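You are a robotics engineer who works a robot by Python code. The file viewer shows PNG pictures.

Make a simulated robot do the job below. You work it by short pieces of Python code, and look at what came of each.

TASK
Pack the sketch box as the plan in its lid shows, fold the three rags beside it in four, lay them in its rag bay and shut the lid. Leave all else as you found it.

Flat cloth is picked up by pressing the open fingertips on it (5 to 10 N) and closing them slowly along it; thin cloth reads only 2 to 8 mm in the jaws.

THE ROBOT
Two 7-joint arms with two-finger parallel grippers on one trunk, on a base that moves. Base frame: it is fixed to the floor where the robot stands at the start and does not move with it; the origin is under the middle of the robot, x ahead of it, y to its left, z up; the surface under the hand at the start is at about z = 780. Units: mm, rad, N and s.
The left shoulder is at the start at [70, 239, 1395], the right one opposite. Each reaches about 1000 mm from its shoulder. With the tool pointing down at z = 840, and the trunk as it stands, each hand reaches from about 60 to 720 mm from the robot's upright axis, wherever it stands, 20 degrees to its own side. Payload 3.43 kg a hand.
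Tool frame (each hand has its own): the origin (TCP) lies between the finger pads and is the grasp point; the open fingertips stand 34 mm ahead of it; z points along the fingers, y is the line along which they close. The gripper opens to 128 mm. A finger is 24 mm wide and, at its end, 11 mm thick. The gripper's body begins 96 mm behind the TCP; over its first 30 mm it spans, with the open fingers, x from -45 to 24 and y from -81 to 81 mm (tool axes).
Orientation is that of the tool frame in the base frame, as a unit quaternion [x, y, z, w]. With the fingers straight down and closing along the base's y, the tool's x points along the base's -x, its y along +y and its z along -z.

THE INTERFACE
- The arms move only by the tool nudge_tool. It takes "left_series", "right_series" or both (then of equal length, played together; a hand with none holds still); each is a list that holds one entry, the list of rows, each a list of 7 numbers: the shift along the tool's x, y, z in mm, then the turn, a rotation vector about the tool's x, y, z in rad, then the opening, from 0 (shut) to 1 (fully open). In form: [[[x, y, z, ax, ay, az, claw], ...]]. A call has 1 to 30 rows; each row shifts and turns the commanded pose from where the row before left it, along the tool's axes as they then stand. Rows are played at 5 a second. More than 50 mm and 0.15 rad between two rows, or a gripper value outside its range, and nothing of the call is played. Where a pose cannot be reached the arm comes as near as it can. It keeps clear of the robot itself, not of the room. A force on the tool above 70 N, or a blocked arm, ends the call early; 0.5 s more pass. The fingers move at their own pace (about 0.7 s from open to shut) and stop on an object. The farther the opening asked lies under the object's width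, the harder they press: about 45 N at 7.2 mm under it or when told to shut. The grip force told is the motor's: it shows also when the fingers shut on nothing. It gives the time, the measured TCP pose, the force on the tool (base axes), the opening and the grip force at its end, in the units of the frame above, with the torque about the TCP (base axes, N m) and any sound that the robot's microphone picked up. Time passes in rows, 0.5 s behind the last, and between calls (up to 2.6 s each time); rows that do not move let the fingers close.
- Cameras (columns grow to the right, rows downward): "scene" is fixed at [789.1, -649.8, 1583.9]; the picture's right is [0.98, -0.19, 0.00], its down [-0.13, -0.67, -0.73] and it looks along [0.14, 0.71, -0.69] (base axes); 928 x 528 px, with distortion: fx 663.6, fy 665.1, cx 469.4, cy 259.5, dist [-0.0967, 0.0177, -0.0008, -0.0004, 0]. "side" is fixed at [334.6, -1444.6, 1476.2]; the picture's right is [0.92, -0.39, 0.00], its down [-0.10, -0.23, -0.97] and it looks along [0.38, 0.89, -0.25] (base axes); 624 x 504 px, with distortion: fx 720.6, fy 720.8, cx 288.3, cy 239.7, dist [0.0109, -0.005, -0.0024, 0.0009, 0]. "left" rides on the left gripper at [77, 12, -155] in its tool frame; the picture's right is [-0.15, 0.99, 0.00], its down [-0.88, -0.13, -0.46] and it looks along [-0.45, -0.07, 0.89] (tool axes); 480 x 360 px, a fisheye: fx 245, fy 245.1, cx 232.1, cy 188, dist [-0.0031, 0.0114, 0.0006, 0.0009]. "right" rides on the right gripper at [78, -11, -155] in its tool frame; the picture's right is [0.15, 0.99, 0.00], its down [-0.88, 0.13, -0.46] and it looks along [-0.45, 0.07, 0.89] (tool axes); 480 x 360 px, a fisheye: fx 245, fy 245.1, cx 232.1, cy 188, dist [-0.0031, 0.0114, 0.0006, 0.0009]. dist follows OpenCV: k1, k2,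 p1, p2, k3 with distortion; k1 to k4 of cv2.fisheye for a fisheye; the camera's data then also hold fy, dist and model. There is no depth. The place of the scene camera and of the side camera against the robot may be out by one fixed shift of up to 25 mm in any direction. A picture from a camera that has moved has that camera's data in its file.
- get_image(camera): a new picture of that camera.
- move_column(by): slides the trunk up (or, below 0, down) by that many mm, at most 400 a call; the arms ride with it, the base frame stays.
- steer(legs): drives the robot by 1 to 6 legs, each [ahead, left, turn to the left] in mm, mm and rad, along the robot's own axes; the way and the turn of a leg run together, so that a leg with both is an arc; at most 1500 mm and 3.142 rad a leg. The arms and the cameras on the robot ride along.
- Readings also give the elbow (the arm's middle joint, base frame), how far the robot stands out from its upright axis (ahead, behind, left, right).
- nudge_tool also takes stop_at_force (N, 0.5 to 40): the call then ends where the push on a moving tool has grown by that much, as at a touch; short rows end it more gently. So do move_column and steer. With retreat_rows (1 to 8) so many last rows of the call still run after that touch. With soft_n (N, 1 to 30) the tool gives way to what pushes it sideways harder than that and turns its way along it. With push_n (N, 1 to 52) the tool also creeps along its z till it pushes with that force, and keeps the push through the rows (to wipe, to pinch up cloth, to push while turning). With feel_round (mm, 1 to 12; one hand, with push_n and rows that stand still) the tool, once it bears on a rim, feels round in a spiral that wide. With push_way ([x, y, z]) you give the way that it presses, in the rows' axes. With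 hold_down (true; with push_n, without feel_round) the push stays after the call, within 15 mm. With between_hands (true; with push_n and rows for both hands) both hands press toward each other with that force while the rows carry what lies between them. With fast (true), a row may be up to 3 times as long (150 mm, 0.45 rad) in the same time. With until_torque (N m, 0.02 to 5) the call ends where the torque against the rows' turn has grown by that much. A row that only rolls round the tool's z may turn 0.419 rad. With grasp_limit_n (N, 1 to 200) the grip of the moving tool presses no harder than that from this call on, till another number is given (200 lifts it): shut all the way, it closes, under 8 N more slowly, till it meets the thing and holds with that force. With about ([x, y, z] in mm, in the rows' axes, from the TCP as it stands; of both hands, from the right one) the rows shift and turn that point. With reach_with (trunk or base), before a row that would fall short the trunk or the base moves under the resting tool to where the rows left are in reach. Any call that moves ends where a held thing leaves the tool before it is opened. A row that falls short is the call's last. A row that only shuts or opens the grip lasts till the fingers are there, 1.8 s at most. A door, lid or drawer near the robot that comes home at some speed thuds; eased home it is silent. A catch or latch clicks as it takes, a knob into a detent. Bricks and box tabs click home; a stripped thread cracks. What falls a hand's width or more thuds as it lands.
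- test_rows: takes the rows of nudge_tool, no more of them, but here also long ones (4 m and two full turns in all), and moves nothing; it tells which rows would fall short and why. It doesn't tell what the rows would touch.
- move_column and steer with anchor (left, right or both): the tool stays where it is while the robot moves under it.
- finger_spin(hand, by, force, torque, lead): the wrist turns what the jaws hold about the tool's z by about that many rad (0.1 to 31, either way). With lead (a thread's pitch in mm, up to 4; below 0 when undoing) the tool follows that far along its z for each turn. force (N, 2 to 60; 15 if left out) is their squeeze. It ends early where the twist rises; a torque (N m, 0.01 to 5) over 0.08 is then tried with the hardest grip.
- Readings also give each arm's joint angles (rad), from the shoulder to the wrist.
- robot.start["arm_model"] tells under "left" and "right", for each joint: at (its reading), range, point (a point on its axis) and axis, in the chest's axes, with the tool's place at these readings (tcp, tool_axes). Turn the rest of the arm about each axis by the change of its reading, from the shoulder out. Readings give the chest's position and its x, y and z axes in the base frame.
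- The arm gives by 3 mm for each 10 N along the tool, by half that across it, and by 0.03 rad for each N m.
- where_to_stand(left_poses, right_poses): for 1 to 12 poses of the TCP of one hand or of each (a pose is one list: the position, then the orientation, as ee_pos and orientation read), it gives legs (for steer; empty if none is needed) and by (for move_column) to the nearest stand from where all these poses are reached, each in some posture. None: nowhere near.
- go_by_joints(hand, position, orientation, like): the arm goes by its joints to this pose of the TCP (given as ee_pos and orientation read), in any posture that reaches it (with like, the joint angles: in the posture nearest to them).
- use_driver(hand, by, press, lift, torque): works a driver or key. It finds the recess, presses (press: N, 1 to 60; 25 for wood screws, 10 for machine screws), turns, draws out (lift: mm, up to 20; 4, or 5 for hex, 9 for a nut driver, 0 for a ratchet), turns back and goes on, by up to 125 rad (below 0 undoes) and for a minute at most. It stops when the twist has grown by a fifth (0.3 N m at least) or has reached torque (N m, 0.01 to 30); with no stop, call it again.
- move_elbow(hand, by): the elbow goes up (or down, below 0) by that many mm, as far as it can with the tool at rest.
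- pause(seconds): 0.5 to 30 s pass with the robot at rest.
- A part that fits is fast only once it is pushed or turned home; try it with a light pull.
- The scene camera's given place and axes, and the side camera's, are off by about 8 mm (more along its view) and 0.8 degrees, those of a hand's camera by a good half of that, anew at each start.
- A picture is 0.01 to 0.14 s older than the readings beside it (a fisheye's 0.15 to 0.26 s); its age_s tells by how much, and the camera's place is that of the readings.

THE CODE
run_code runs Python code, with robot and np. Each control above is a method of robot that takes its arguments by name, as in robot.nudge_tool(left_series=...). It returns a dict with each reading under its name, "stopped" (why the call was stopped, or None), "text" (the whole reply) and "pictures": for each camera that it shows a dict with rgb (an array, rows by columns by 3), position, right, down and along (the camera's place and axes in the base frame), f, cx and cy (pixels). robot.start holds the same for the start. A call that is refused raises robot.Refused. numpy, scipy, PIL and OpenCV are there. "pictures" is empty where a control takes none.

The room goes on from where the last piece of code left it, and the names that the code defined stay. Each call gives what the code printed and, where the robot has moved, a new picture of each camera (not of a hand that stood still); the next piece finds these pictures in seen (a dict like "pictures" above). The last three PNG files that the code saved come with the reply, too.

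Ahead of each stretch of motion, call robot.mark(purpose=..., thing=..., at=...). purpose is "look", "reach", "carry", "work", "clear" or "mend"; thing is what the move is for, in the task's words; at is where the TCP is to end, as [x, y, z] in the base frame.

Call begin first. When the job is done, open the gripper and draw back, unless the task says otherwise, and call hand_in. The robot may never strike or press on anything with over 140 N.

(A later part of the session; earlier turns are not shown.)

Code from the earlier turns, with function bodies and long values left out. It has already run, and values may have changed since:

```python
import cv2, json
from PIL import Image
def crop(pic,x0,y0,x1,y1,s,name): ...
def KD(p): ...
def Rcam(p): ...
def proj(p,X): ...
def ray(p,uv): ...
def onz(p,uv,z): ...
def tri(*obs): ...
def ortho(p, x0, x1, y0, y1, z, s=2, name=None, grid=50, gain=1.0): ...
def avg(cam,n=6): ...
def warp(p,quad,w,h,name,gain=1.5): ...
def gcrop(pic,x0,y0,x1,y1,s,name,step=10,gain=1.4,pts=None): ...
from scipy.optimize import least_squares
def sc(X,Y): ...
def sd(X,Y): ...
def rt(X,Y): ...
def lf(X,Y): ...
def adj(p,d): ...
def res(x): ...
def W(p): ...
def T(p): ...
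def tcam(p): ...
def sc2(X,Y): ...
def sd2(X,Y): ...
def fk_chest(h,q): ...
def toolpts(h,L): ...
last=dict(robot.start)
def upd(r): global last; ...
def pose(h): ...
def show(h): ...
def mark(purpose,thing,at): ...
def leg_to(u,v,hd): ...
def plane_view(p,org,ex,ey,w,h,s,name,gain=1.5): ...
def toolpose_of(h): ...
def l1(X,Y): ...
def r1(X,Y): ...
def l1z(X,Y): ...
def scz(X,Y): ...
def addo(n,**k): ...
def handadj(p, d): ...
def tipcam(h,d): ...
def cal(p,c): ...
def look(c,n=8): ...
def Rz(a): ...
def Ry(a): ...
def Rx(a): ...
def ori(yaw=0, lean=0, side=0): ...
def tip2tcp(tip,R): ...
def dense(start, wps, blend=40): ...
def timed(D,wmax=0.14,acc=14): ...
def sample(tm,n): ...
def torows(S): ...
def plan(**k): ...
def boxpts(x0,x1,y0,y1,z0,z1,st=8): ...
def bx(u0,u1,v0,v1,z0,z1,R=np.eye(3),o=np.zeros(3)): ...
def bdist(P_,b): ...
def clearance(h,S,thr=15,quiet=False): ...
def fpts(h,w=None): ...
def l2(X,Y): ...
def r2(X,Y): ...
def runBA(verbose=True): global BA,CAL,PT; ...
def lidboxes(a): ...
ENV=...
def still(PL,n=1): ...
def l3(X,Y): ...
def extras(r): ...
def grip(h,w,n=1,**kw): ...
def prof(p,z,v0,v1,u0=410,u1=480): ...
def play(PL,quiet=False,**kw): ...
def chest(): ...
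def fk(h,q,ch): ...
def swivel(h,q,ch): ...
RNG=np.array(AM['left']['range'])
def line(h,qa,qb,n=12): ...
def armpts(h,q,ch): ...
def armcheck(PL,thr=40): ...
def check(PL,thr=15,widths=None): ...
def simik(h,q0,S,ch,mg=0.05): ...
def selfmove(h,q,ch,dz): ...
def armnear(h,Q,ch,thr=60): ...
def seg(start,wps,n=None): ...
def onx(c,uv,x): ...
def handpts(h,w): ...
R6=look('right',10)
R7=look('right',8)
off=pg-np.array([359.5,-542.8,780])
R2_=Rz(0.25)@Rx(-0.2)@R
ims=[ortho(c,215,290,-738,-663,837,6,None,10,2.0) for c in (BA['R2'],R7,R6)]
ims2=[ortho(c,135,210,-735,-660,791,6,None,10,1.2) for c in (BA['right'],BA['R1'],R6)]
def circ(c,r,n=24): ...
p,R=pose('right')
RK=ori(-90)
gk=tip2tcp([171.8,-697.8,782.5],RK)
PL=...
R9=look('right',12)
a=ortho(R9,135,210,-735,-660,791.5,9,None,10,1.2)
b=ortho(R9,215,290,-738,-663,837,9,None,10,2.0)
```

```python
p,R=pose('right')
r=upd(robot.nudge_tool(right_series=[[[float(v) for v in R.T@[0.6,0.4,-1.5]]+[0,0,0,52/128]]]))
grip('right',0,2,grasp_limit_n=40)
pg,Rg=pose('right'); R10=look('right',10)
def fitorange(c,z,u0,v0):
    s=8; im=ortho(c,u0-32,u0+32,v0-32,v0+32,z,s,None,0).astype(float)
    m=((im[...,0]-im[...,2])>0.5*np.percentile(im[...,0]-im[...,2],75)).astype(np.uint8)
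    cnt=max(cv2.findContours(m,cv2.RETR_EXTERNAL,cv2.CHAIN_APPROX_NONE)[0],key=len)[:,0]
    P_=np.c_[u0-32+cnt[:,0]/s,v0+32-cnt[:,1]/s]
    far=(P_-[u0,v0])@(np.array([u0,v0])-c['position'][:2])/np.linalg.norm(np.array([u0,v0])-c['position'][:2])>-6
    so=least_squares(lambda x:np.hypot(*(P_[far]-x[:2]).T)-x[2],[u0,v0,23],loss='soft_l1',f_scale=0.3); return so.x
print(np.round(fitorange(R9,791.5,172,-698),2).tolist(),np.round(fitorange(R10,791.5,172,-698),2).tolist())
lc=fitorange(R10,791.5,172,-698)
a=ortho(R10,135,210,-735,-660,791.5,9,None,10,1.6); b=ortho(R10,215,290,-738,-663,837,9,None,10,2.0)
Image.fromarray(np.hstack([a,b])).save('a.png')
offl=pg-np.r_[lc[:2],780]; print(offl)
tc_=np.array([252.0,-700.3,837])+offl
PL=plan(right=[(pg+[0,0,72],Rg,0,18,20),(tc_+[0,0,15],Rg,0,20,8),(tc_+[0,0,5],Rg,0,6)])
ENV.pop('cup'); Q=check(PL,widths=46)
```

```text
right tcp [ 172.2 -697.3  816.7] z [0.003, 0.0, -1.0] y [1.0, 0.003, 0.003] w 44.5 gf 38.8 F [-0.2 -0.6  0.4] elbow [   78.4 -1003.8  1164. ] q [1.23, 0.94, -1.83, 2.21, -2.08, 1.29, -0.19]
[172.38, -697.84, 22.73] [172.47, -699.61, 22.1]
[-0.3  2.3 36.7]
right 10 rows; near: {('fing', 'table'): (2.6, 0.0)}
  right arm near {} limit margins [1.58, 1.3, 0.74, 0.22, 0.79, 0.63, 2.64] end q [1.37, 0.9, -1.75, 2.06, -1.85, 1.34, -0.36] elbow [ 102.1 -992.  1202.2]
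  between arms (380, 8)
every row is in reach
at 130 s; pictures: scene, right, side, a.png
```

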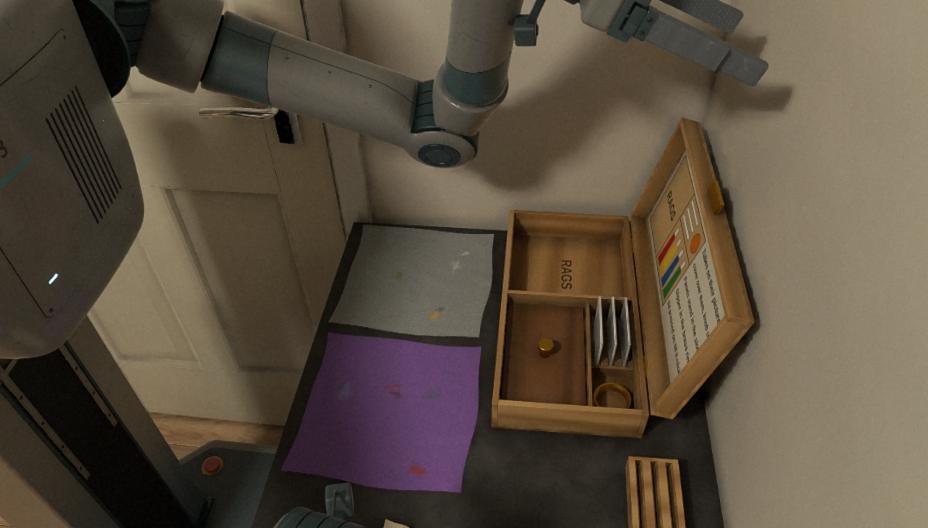

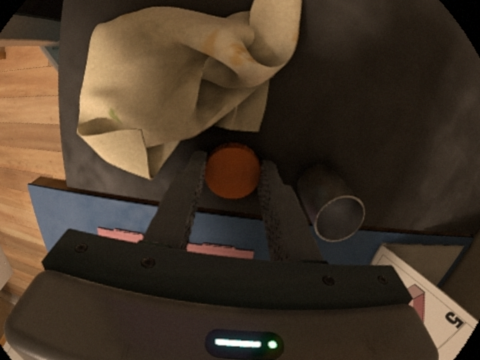

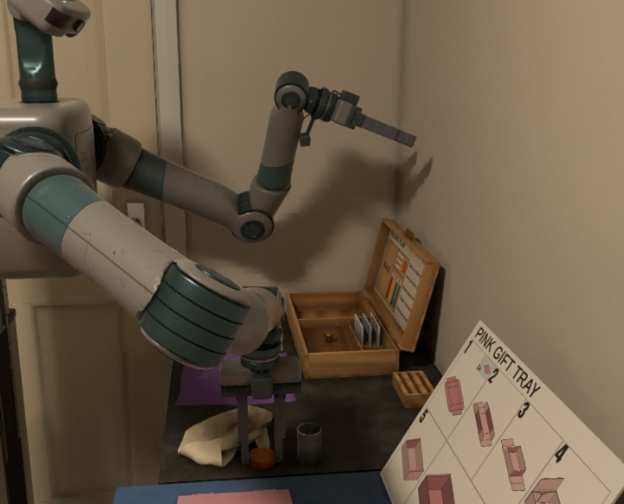

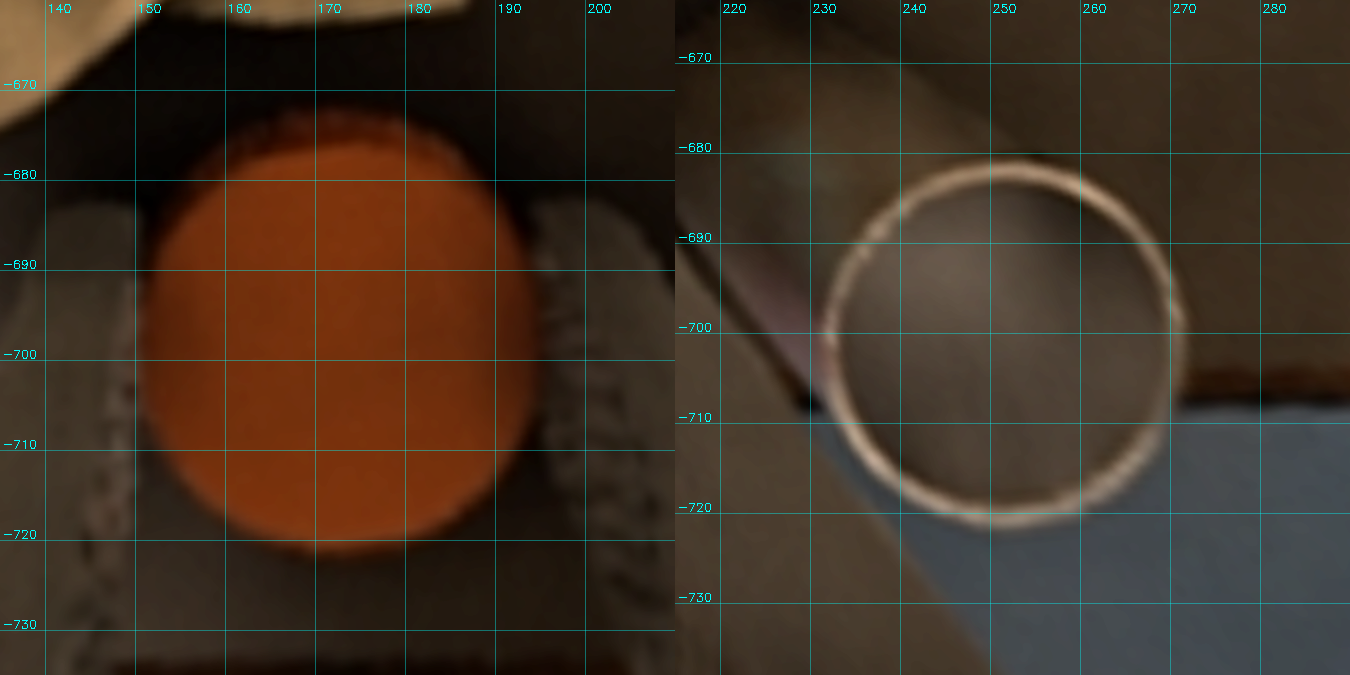

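```python
tc_=pg+[79.5,-2.6,57]
PL=plan(right=[(pg+[0,0,72],Rg,0,18,20),(tc_+[0,0,15],Rg,0,20,8),(tc_+[0,0,5],Rg,0,6)])
mark('carry','dipper lid',tc_)
r=play(still(PL,2))
R11=look('right',12); SD=look('side',12)
p,R=pose('right')
lidc=p+R@Rg.T@(np.array([172.4,-698.6,780])-pg); print('lid underside centre',lidc)
gcrop(R11,180,110,290,220,9,'a.png',10,2.5,proj(R11,np.r_[circ([251.9,-701,780],20.3,24),circ(lidc+[0,0,11.5],23,24)]))
gcrop(SD,280,395,340,475,13,'b.png',10,2.2)
```

```text
err [ 0.6 -0.   0.1] [-0.  0.  0.] right tcp [ 252.3 -699.9  878.8] z [0.003, 0.0, -1.0] y [1.0, 0.003, 0.003] w 44.5 gf 38.4 F [-0.7  0.4  0.1] elbow [ 101.5 -993.7 1201. ] q [1.36, 0.9, -1.74, 2.07, -1.85, 1.34, -0.36]
lid underside centre [ 252.5 -701.2  842.1]
at 133 s; pictures: scene, right, side, a.png, b.png
```

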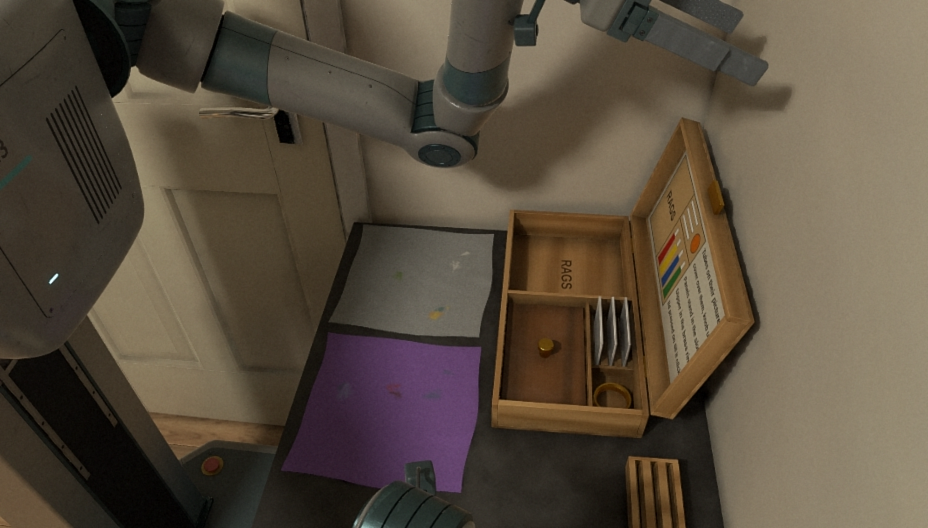

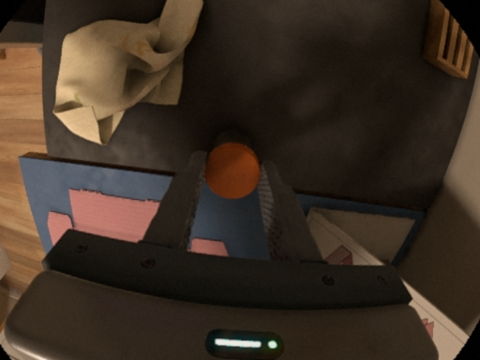

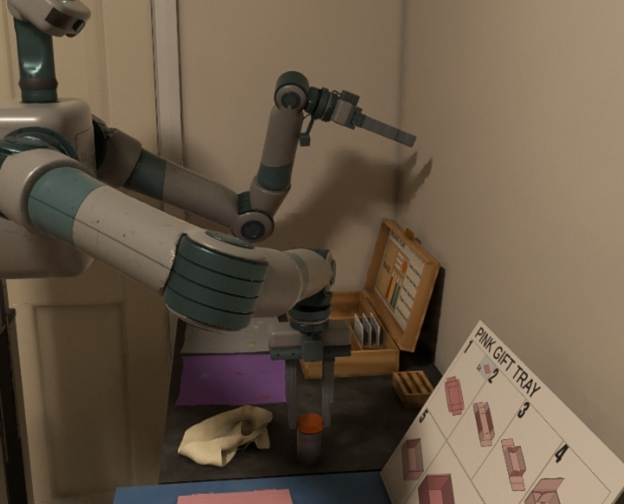

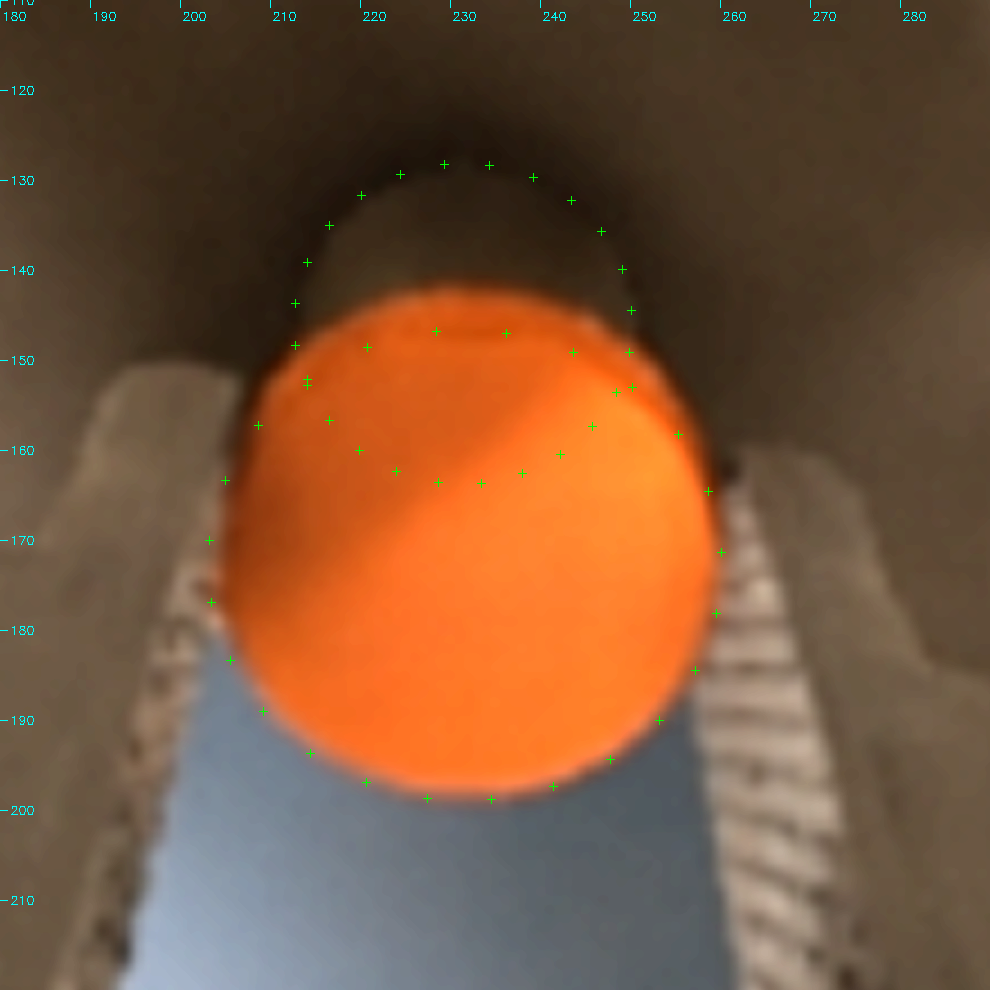

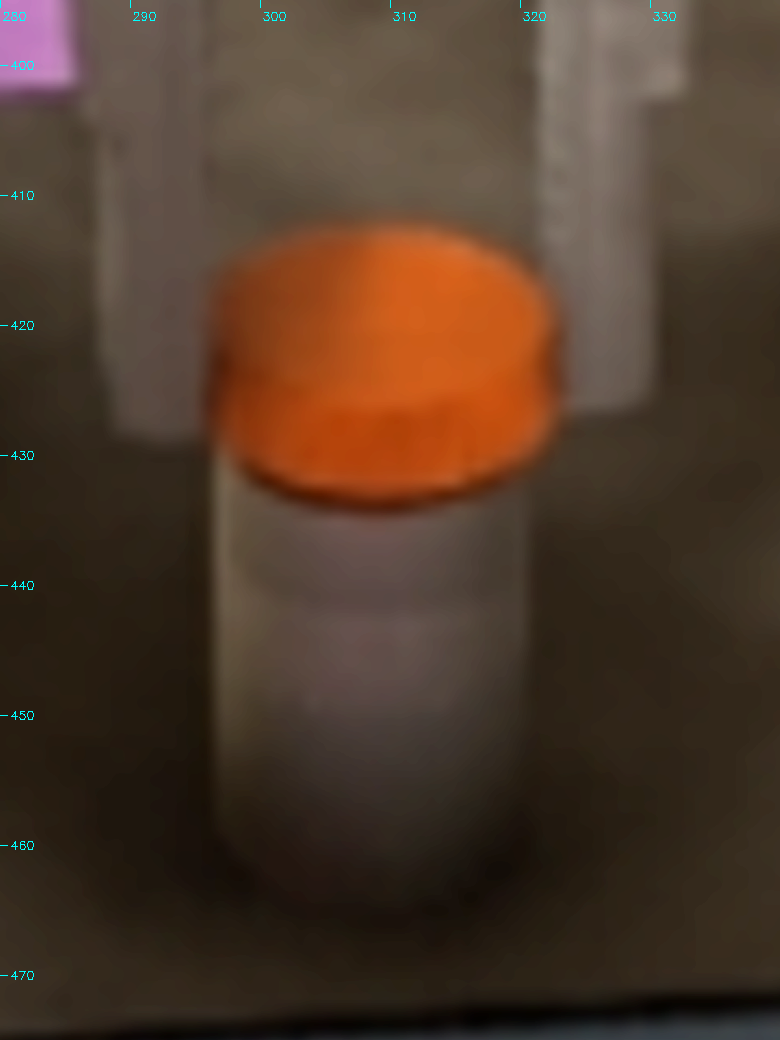

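```python
mark('work','dipper lid',tc_-[0,0,9])
r=play(plan(right=[(p+[-0.8,0,-1.5],R,0,2,1),(p+[-0.8,0,-19],R,0,2)]),stop_at_force=5)
print('lid underside z',pose('right')[0][2]-(pg[2]-780))
```

```text
STOP: stopped in row 10 (right hand): the force on the tool changed by as much as was asked; the commanded pose now lies on the row's line, as far along as the tool got ["stopped in row 10 (right hand): the force on the tool changed by as much as was asked; the commanded pose now lies on the row's line, as far along as the tool got"]
  err [-0.7  0.1  6.1] [-0.  0.  0.] right tcp [ 250.8 -699.9  865.9] z [0.003, 0.0, -1.0] y [1.0, 0.003, 0.003] w 44.5 gf 38.2 F [ 0.2 -0.   1. ] elbow [ 101.8 -991.5 1193. ] q [1.34, 0.9, -1.74, 2.06, -1.88, 1.33, -0.36]
lid underside z 829.1999999999999
at 135 s; pictures: scene, right, side
```

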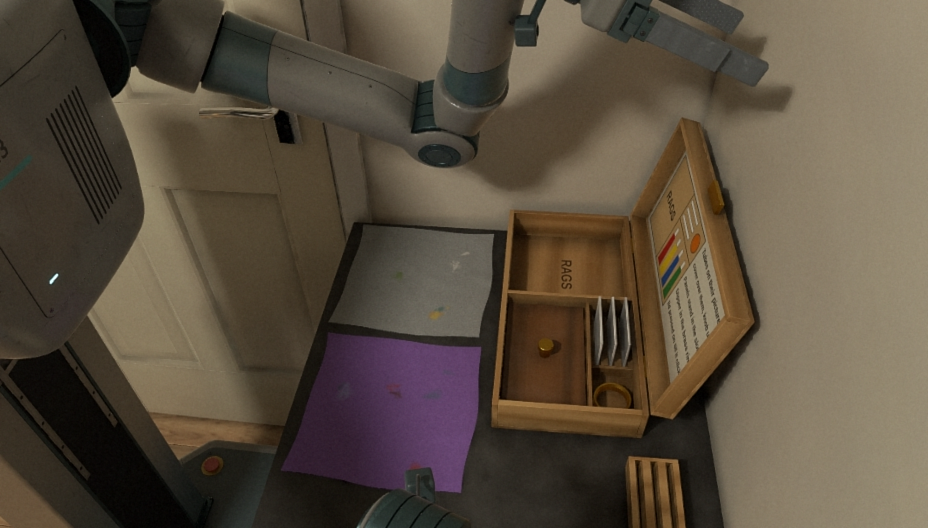

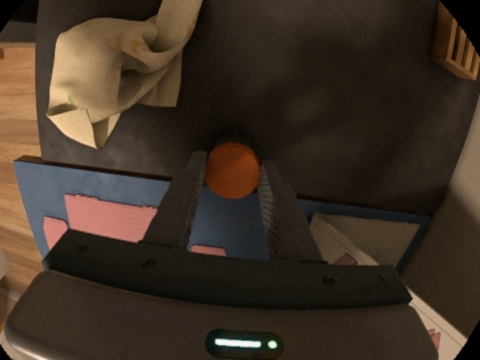

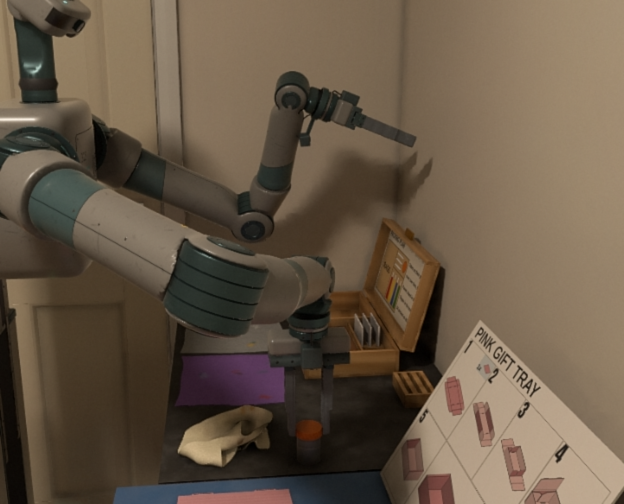

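```python
r=upd(robot.nudge_tool(right_series=[[[0,0,0,0,0,0,0]]*8],push_n=28)); print(r['stopped'],extras(r)); show('right')
print('lid underside z',pose('right')[0][2]-(pg[2]-780))
```

```text
None ['heard: snap']
right tcp [ 251.5 -699.6  864.5] z [0.003, -0.002, -1.0] y [1.0, 0.003, 0.003] w 44.5 gf 37.6 F [-2.9 -2.8 27.8] elbow [ 102.5 -990.2 1192. ] q [1.34, 0.89, -1.74, 2.04, -1.88, 1.33, -0.37]
lid underside z 827.8
at 137 s; pictures: scene, side
```

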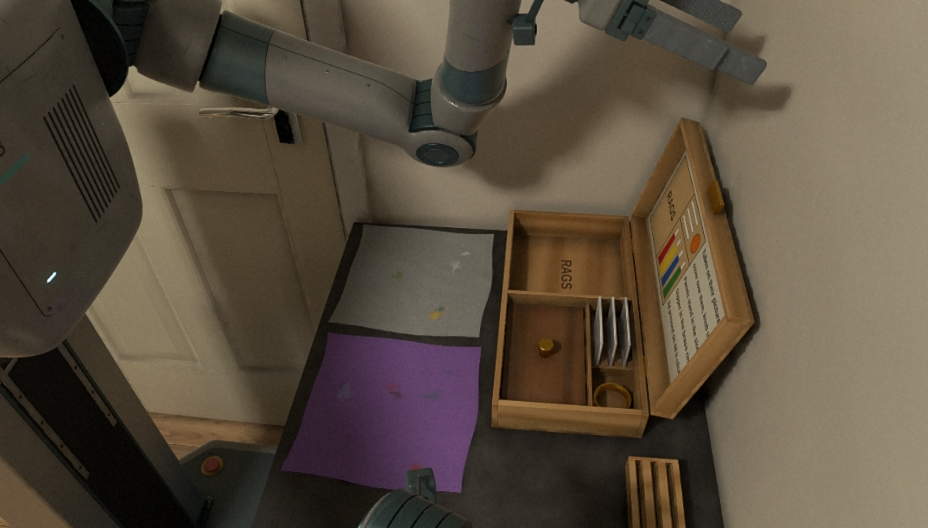

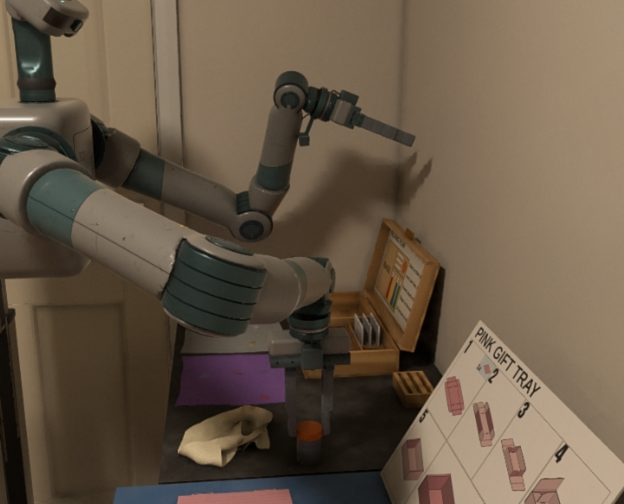

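```python
p,R=pose('right'); pseat=p.copy()
mark('carry','dipper',[443.3,-345.6,871])
r=play(still(plan(right=[(p+[0,0,30],R,0,8)]),1))
SD=look('side',12); gcrop(SD,270,385,350,475,10,'b.png',10,2.2)
```

```text
err [ -0.9  -0.8 -11.9] [0.2 0.  0. ] right tcp [ 250.6 -700.4  882.6] z [0.003, 0.0, -1.0] y [1.0, 0.003, 0.003] w 44.5 gf 38.2 F [-0.1  0.5 -1.5] elbow [  99.5 -994.2 1200. ] q [1.36, 0.91, -1.72, 2.08, -1.85, 1.36, -0.36]
at 138 s; pictures: scene, right, side, b.png
```

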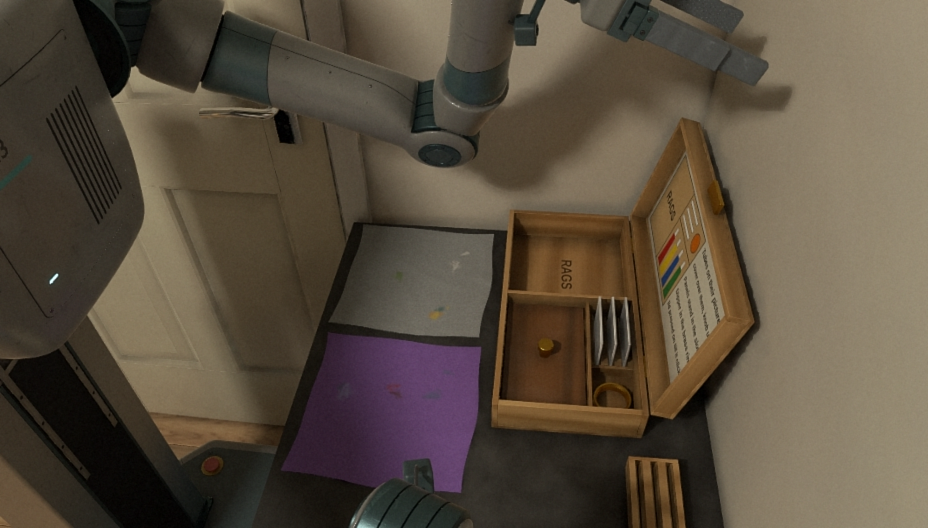

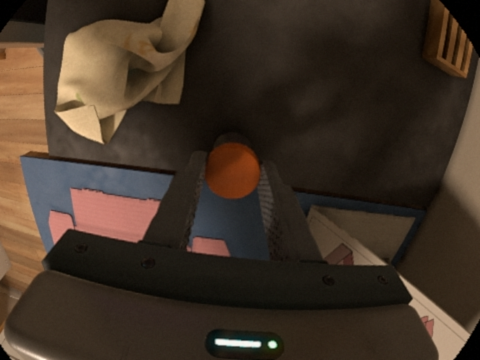

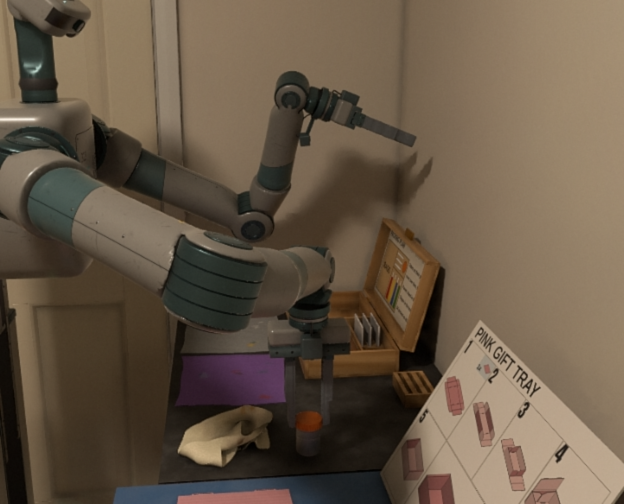

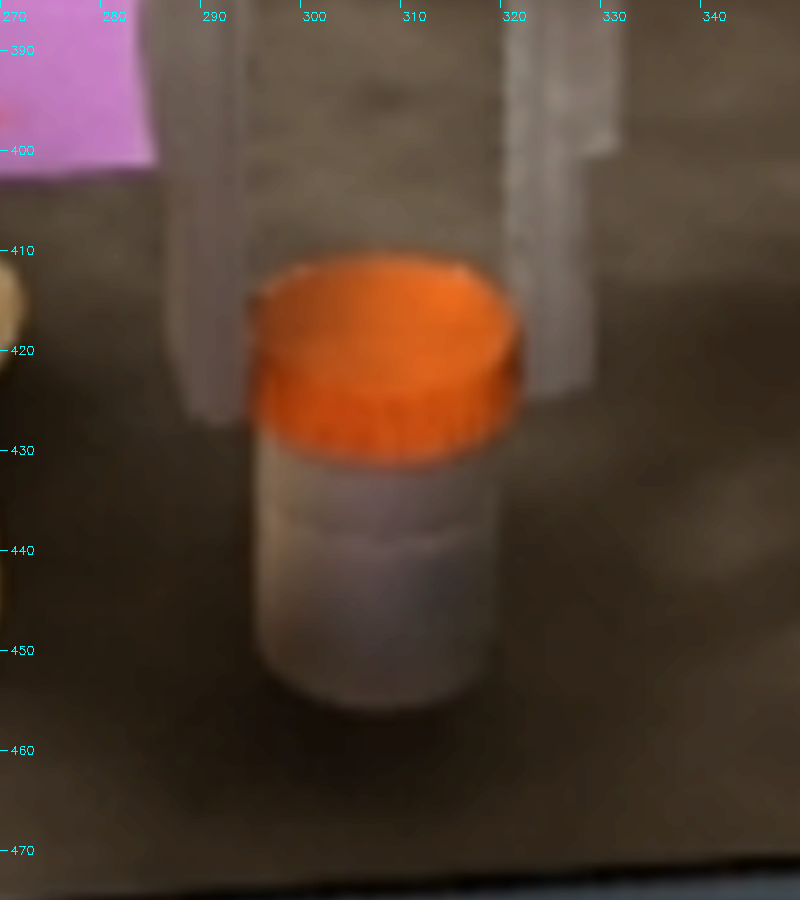

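```python
p,R=pose('right'); RE=Rz(90)@R
gr_=np.array([442,-345.8,870.5])
PL=plan(right=[(p+[5,10,55],Rz(8)@R,0,25,30),(gr_+[-3,-10,68],Rz(-3)@RE,0,36,14),(gr_+[0,0,48],RE,0,12,6),(gr_+[0,0,17],RE,0,10)])
Q=check(PL,widths=46)
r=play(still(PL,2))
R12=look('right',12); SC=look('scene',10)
p,R=pose('right'); cb=p+R@np.array([-1.3,0.2,85]); print('cup bottom',cb)
gcrop(R12,180,90,290,220,8,'a.png',10,3,proj(R12,np.r_[circ([443.2,-345.5,796],25,24),circ(cb,20.3,24)]))
gcrop(SC,570,330,660,420,10,'b.png',10,2.2,proj(SC,np.r_[circ([443.2,-345.5,796],25,16),circ(cb,20.3,16)]))
```

```text
right 19 rows; near: {}
  right arm near {} limit margins [1.48, 0.32, 0.84, 0.42, 1.01, 0.57, 0.87] end q [1.4, -0.08, -1.69, 0.91, -1.64, 1.38, -2.13] elbow [ 233.3 -608.6 1191.3]
  between arms (53, 14)
every row is in reach
  err [ 1.  -0.1 -0.8] [-0.  -0.1 -0.2] right tcp [ 443.  -345.9  886.7] z [0.002, 0.002, -1.0] y [0.0, 1.0, 0.002] w 44.5 gf 38.1 F [ 0.4  0.2 -0.2] elbow [ 234.4 -611.1 1190. ] q [1.4, -0.08, -1.68, 0.91, -1.65, 1.38, -2.13]
cup bottom [ 444.4 -345.5  801.7]
at 143 s; pictures: scene, right, side, a.png, b.png
```

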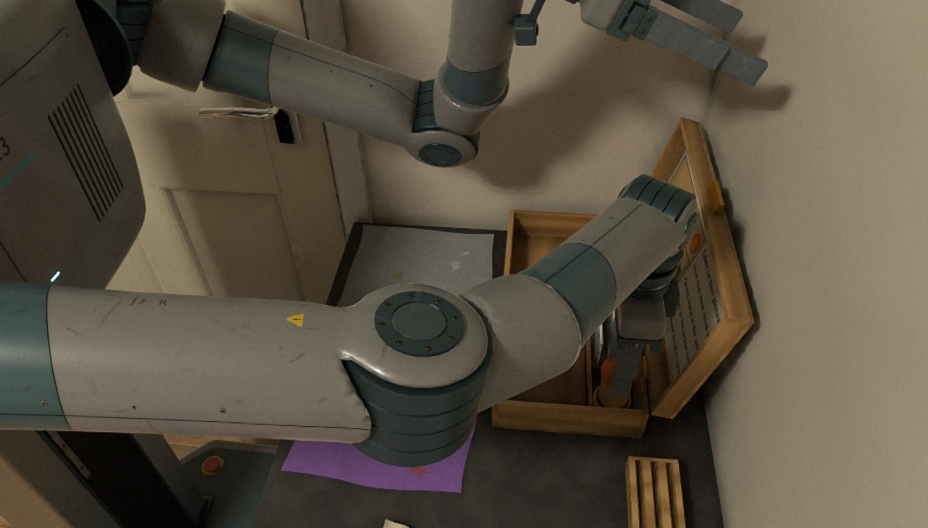

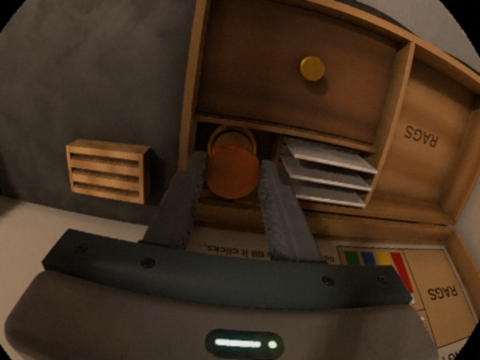

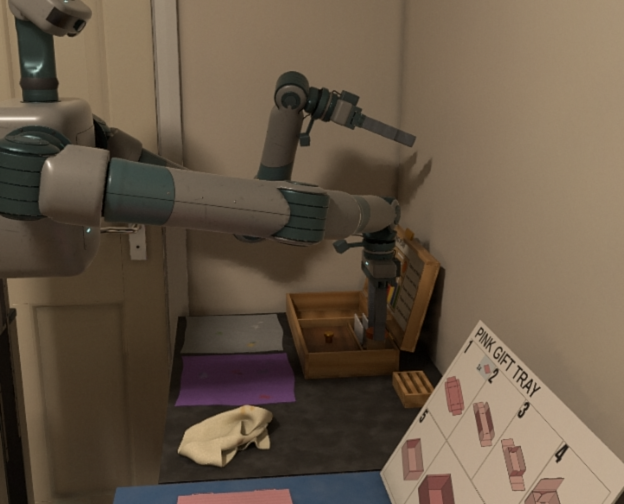

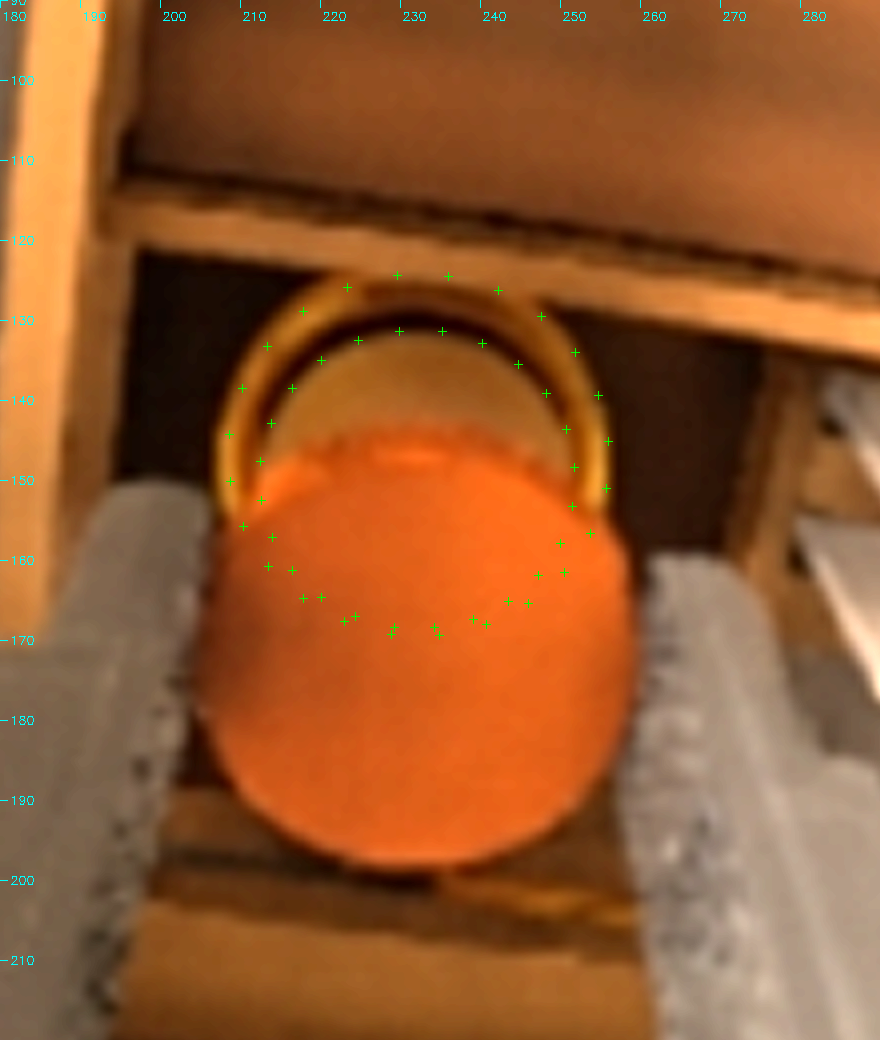

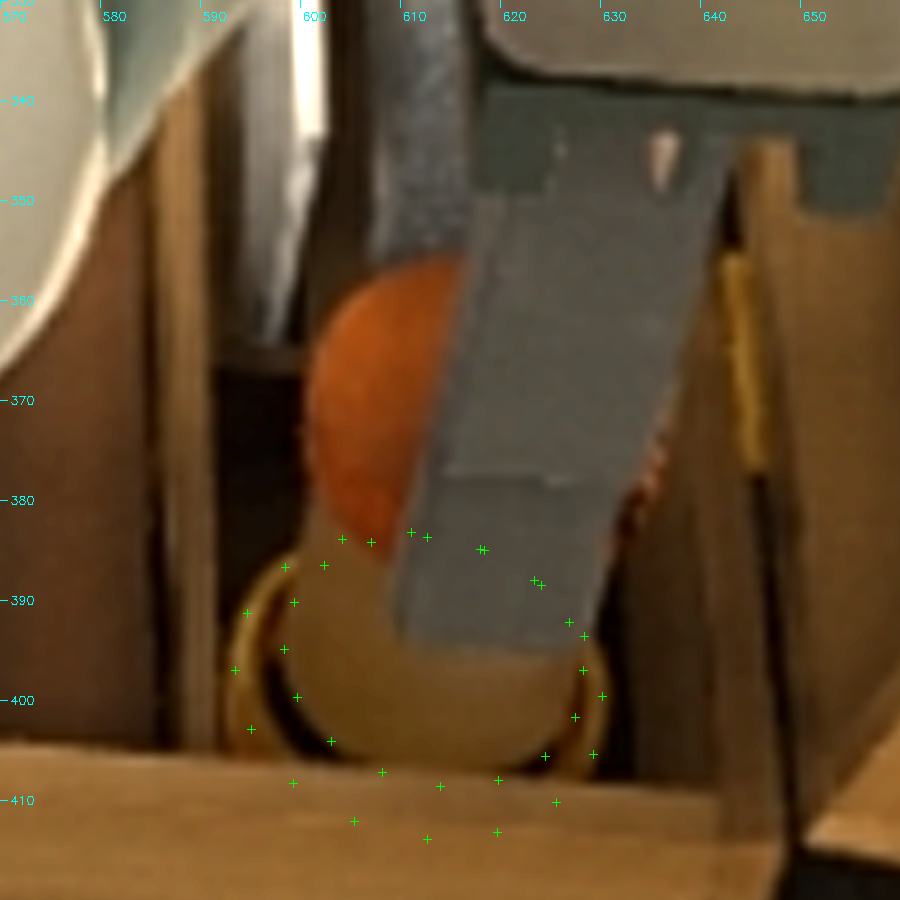

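```python
r=play(plan(right=[(p+[-1.1,-0.4,-2.5],R,0,3,1),(p+[-1.1,-0.4,-21],R,0,3.5)]),stop_at_force=4)
zb=pose('right')[0][2]-85; print('cup bottom z',zb)
if zb<788:
    mark('clear','dipper',pose('right')[0]); grip('right',53)
```

```text
STOP: stopped in row 7 (right hand): the force on the tool changed by as much as was asked; the commanded pose now lies on the row's line, as far along as the tool got ["stopped in row 7 (right hand): the force on the tool changed by as much as was asked; the commanded pose now lies on the row's line, as far along as the tool got"]
  err [0.5 0.  5.1] [0.1 0.1 0.1] right tcp [ 442.4 -346.3  870.8] z [-0.001, 0.004, -1.0] y [-0.002, 1.0, 0.004] w 44.5 gf 38.2 F [-0.5  0.5  1.8] elbow [ 232.2 -607.6 1180. ] q [1.38, -0.09, -1.69, 0.89, -1.66, 1.36, -2.14]
cup bottom z 785.8
right tcp [ 441.4 -346.5  870.4] z [0.002, 0.002, -1.0] y [-0.002, 1.0, 0.002] w 52.4 gf 0.1 F [ 0.3  0.2 -0.3] elbow [ 232.6 -608.5 1180. ] q [1.38, -0.08, -1.69, 0.9, -1.66, 1.36, -2.13]
at 146 s; pictures: scene, right, side
```

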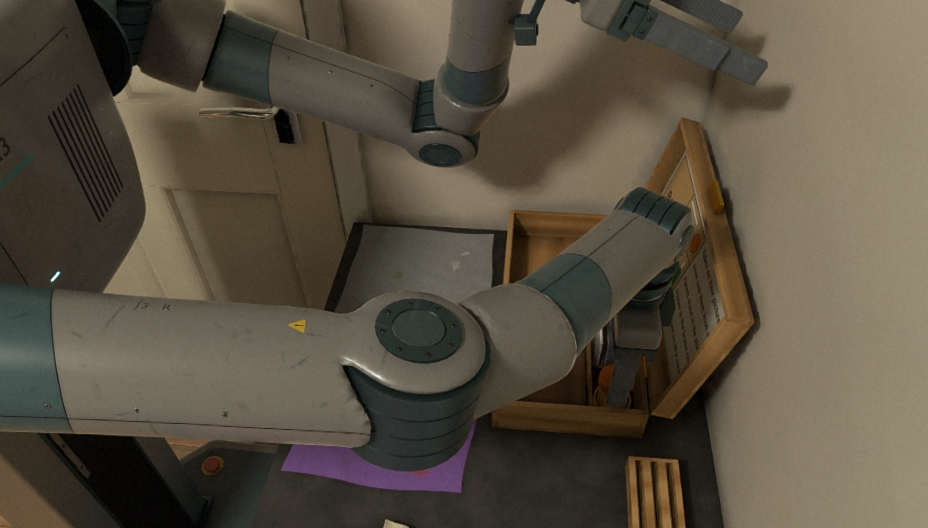

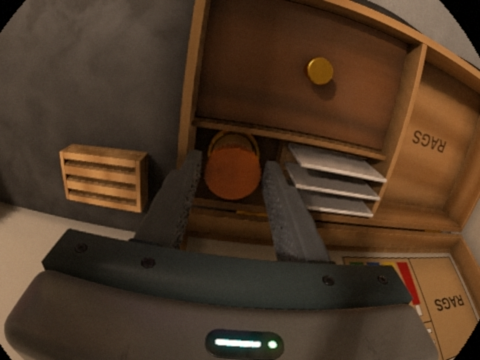

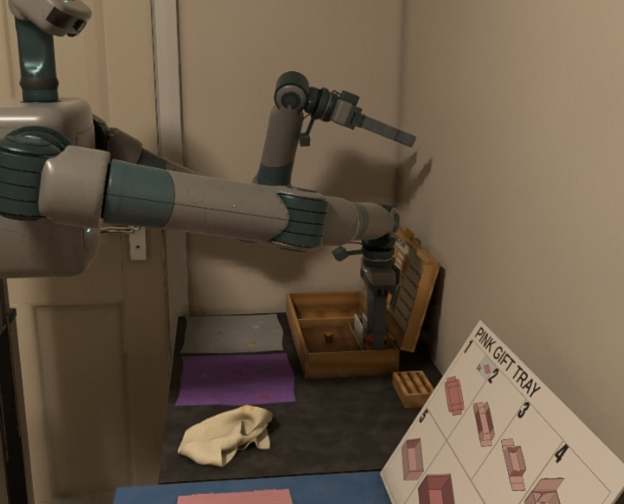

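```python
ENV['dip']=bx(420,467,-369,-322,785,846)
ortho(BA['scene'],-10,290,-520,20,781,2.2,'a.png',20,1.4)
ch=chest(); ch2=(ch[0]+[0,0,195],ch[1])
def sim(h,q0,start,wps,c,rep=True):
    S=seg(start,wps); Q=simik(h,q0,S,c)
    if rep: print(h,len(S)-1,'elbow',fk(h,Q[-1],c)[2][3],'sw',round(swivel(h,Q[-1],c)),'q',np.round(Q[-1],2).tolist(),'mg',np.round(np.minimum(Q-RNG[:,0],RNG[:,1]-Q).min(0),2).tolist(),armnear(h,Q,c,60),clearance(h,S,12,True))
    return Q[-1],S[-1]
def simtrunk(h,q0,st_,c,dz):
    S=[(st_[0]-[0,0,z],st_[1],st_[2]) for z in np.linspace(0,dz,12)]; Q=simik(h,q0,S,c); c2=(c[0]+[0,0,dz],c[1])
    print(h,'trunk: elbow v',[round(fk(h,q,c)[2][3][1]) for q in Q[::3]],fk(h,Q[-1],c2)[2][3],'sw',round(swivel(h,Q[-1],c2))); return Q[-1]
RF=ori(-90); p,R=pose('right')
qr,sr=sim('right',last['right_joint angles'],(p,R,53),[(p+[0,0,40],R,53,14,14),(np.array([150,-471,880.]),RF,54,40)],ch)
qr=simtrunk('right',qr,sr,ch,195)
sl=(*pose('left'),102); ql=simtrunk('left',last['left_joint angles'],sl,ch,195)
ql,sl=sim('left',ql,sl,[(np.array([230,-285,930.]),ori(-70,30),54,45,80),(np.array([140,-283,850.]),RF,54,30,15),(np.array([140,-283,816.]),RF,54,10)],ch2)
qr,sr=sim('right',qr,sr,[(np.array([137,-471,816.]),RF,54,10)],ch2)
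for h,q,s in(('left',ql,sl),('right',qr,sr)):
    v=s[0][1]
    sim(h,q,s,[(tip2tcp([200,v,900],ori(-90,10)),ori(-90,10),0,25),(tip2tcp([250,v,890],ori(-90,15)),ori(-90,15),0,25),(tip2tcp([150,v,800],ori(-90,45)),ori(-90,45),0,20)],ch2)
```

```text
right 16 elbow [ 209.4 -801.2 1145.3] sw 87 q [1.28, 0.37, -1.72, 2.2, -1.94, 1.53, 0.28] mg [1.54, 0.32, 0.85, 0.31, 0.92, 0.48, 0.87] {} {('fing', 'boxR'): (2.2, 0.0), ('fing', 'dip'): (2.0, 0.0)}
right trunk: elbow v [-801, -801, -798, -793] [ 163.3 -788.1 1233.9] sw 87
left trunk: elbow v [-104, -97, -90, -85] [  72.   -82.5 1136.4] sw 28
left 19 elbow [ -38.9    4.7 1111. ] sw 57 q [0.36, 0.56, -1.14, 1.84, 0.56, -1.49, -0.49] mg [1.47, 0.7, 1.43, 0.32, 2.29, 0.46, 2.49] {'wallL': (-68, 13), 'handle': (-14, 11)} {('fing', 'table'): (2.0, 19.0)}
right 7 elbow [ 142.3 -776.  1199.9] sw 86 q [0.92, 0.31, -1.94, 1.72, -2.33, 1.2, 0.12] mg [1.95, 0.71, 0.63, 0.66, 0.53, 0.72, 2.86] {} {('fing', 'table'): (2.0, 7.0)}
left 15 elbow [-151.4   24.2 1094.3] sw 45 q [0.07, 0.62, -1.28, 1.93, -0.57, -1.21, -0.06] mg [1.22, 0.96, 1.29, 0.45, 2.29, 0.37, 2.52] {'wallL': (-78, 12), 'handle': (-36, 15)} {('fing', 'table'): (2.0, 0.0)}
right 15 elbow [ 162.8 -621.2 1213.2] sw 110 q [1.02, -0.09, -2.65, 1.81, -2.95, 1.65, 1.13] mg [1.78, 0.31, -0.09, 0.58, -0.09, 0.36, 1.88] {} {('fing', 'table'): (2.0, 0.0)}
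at 146 s; pictures: a.png
```

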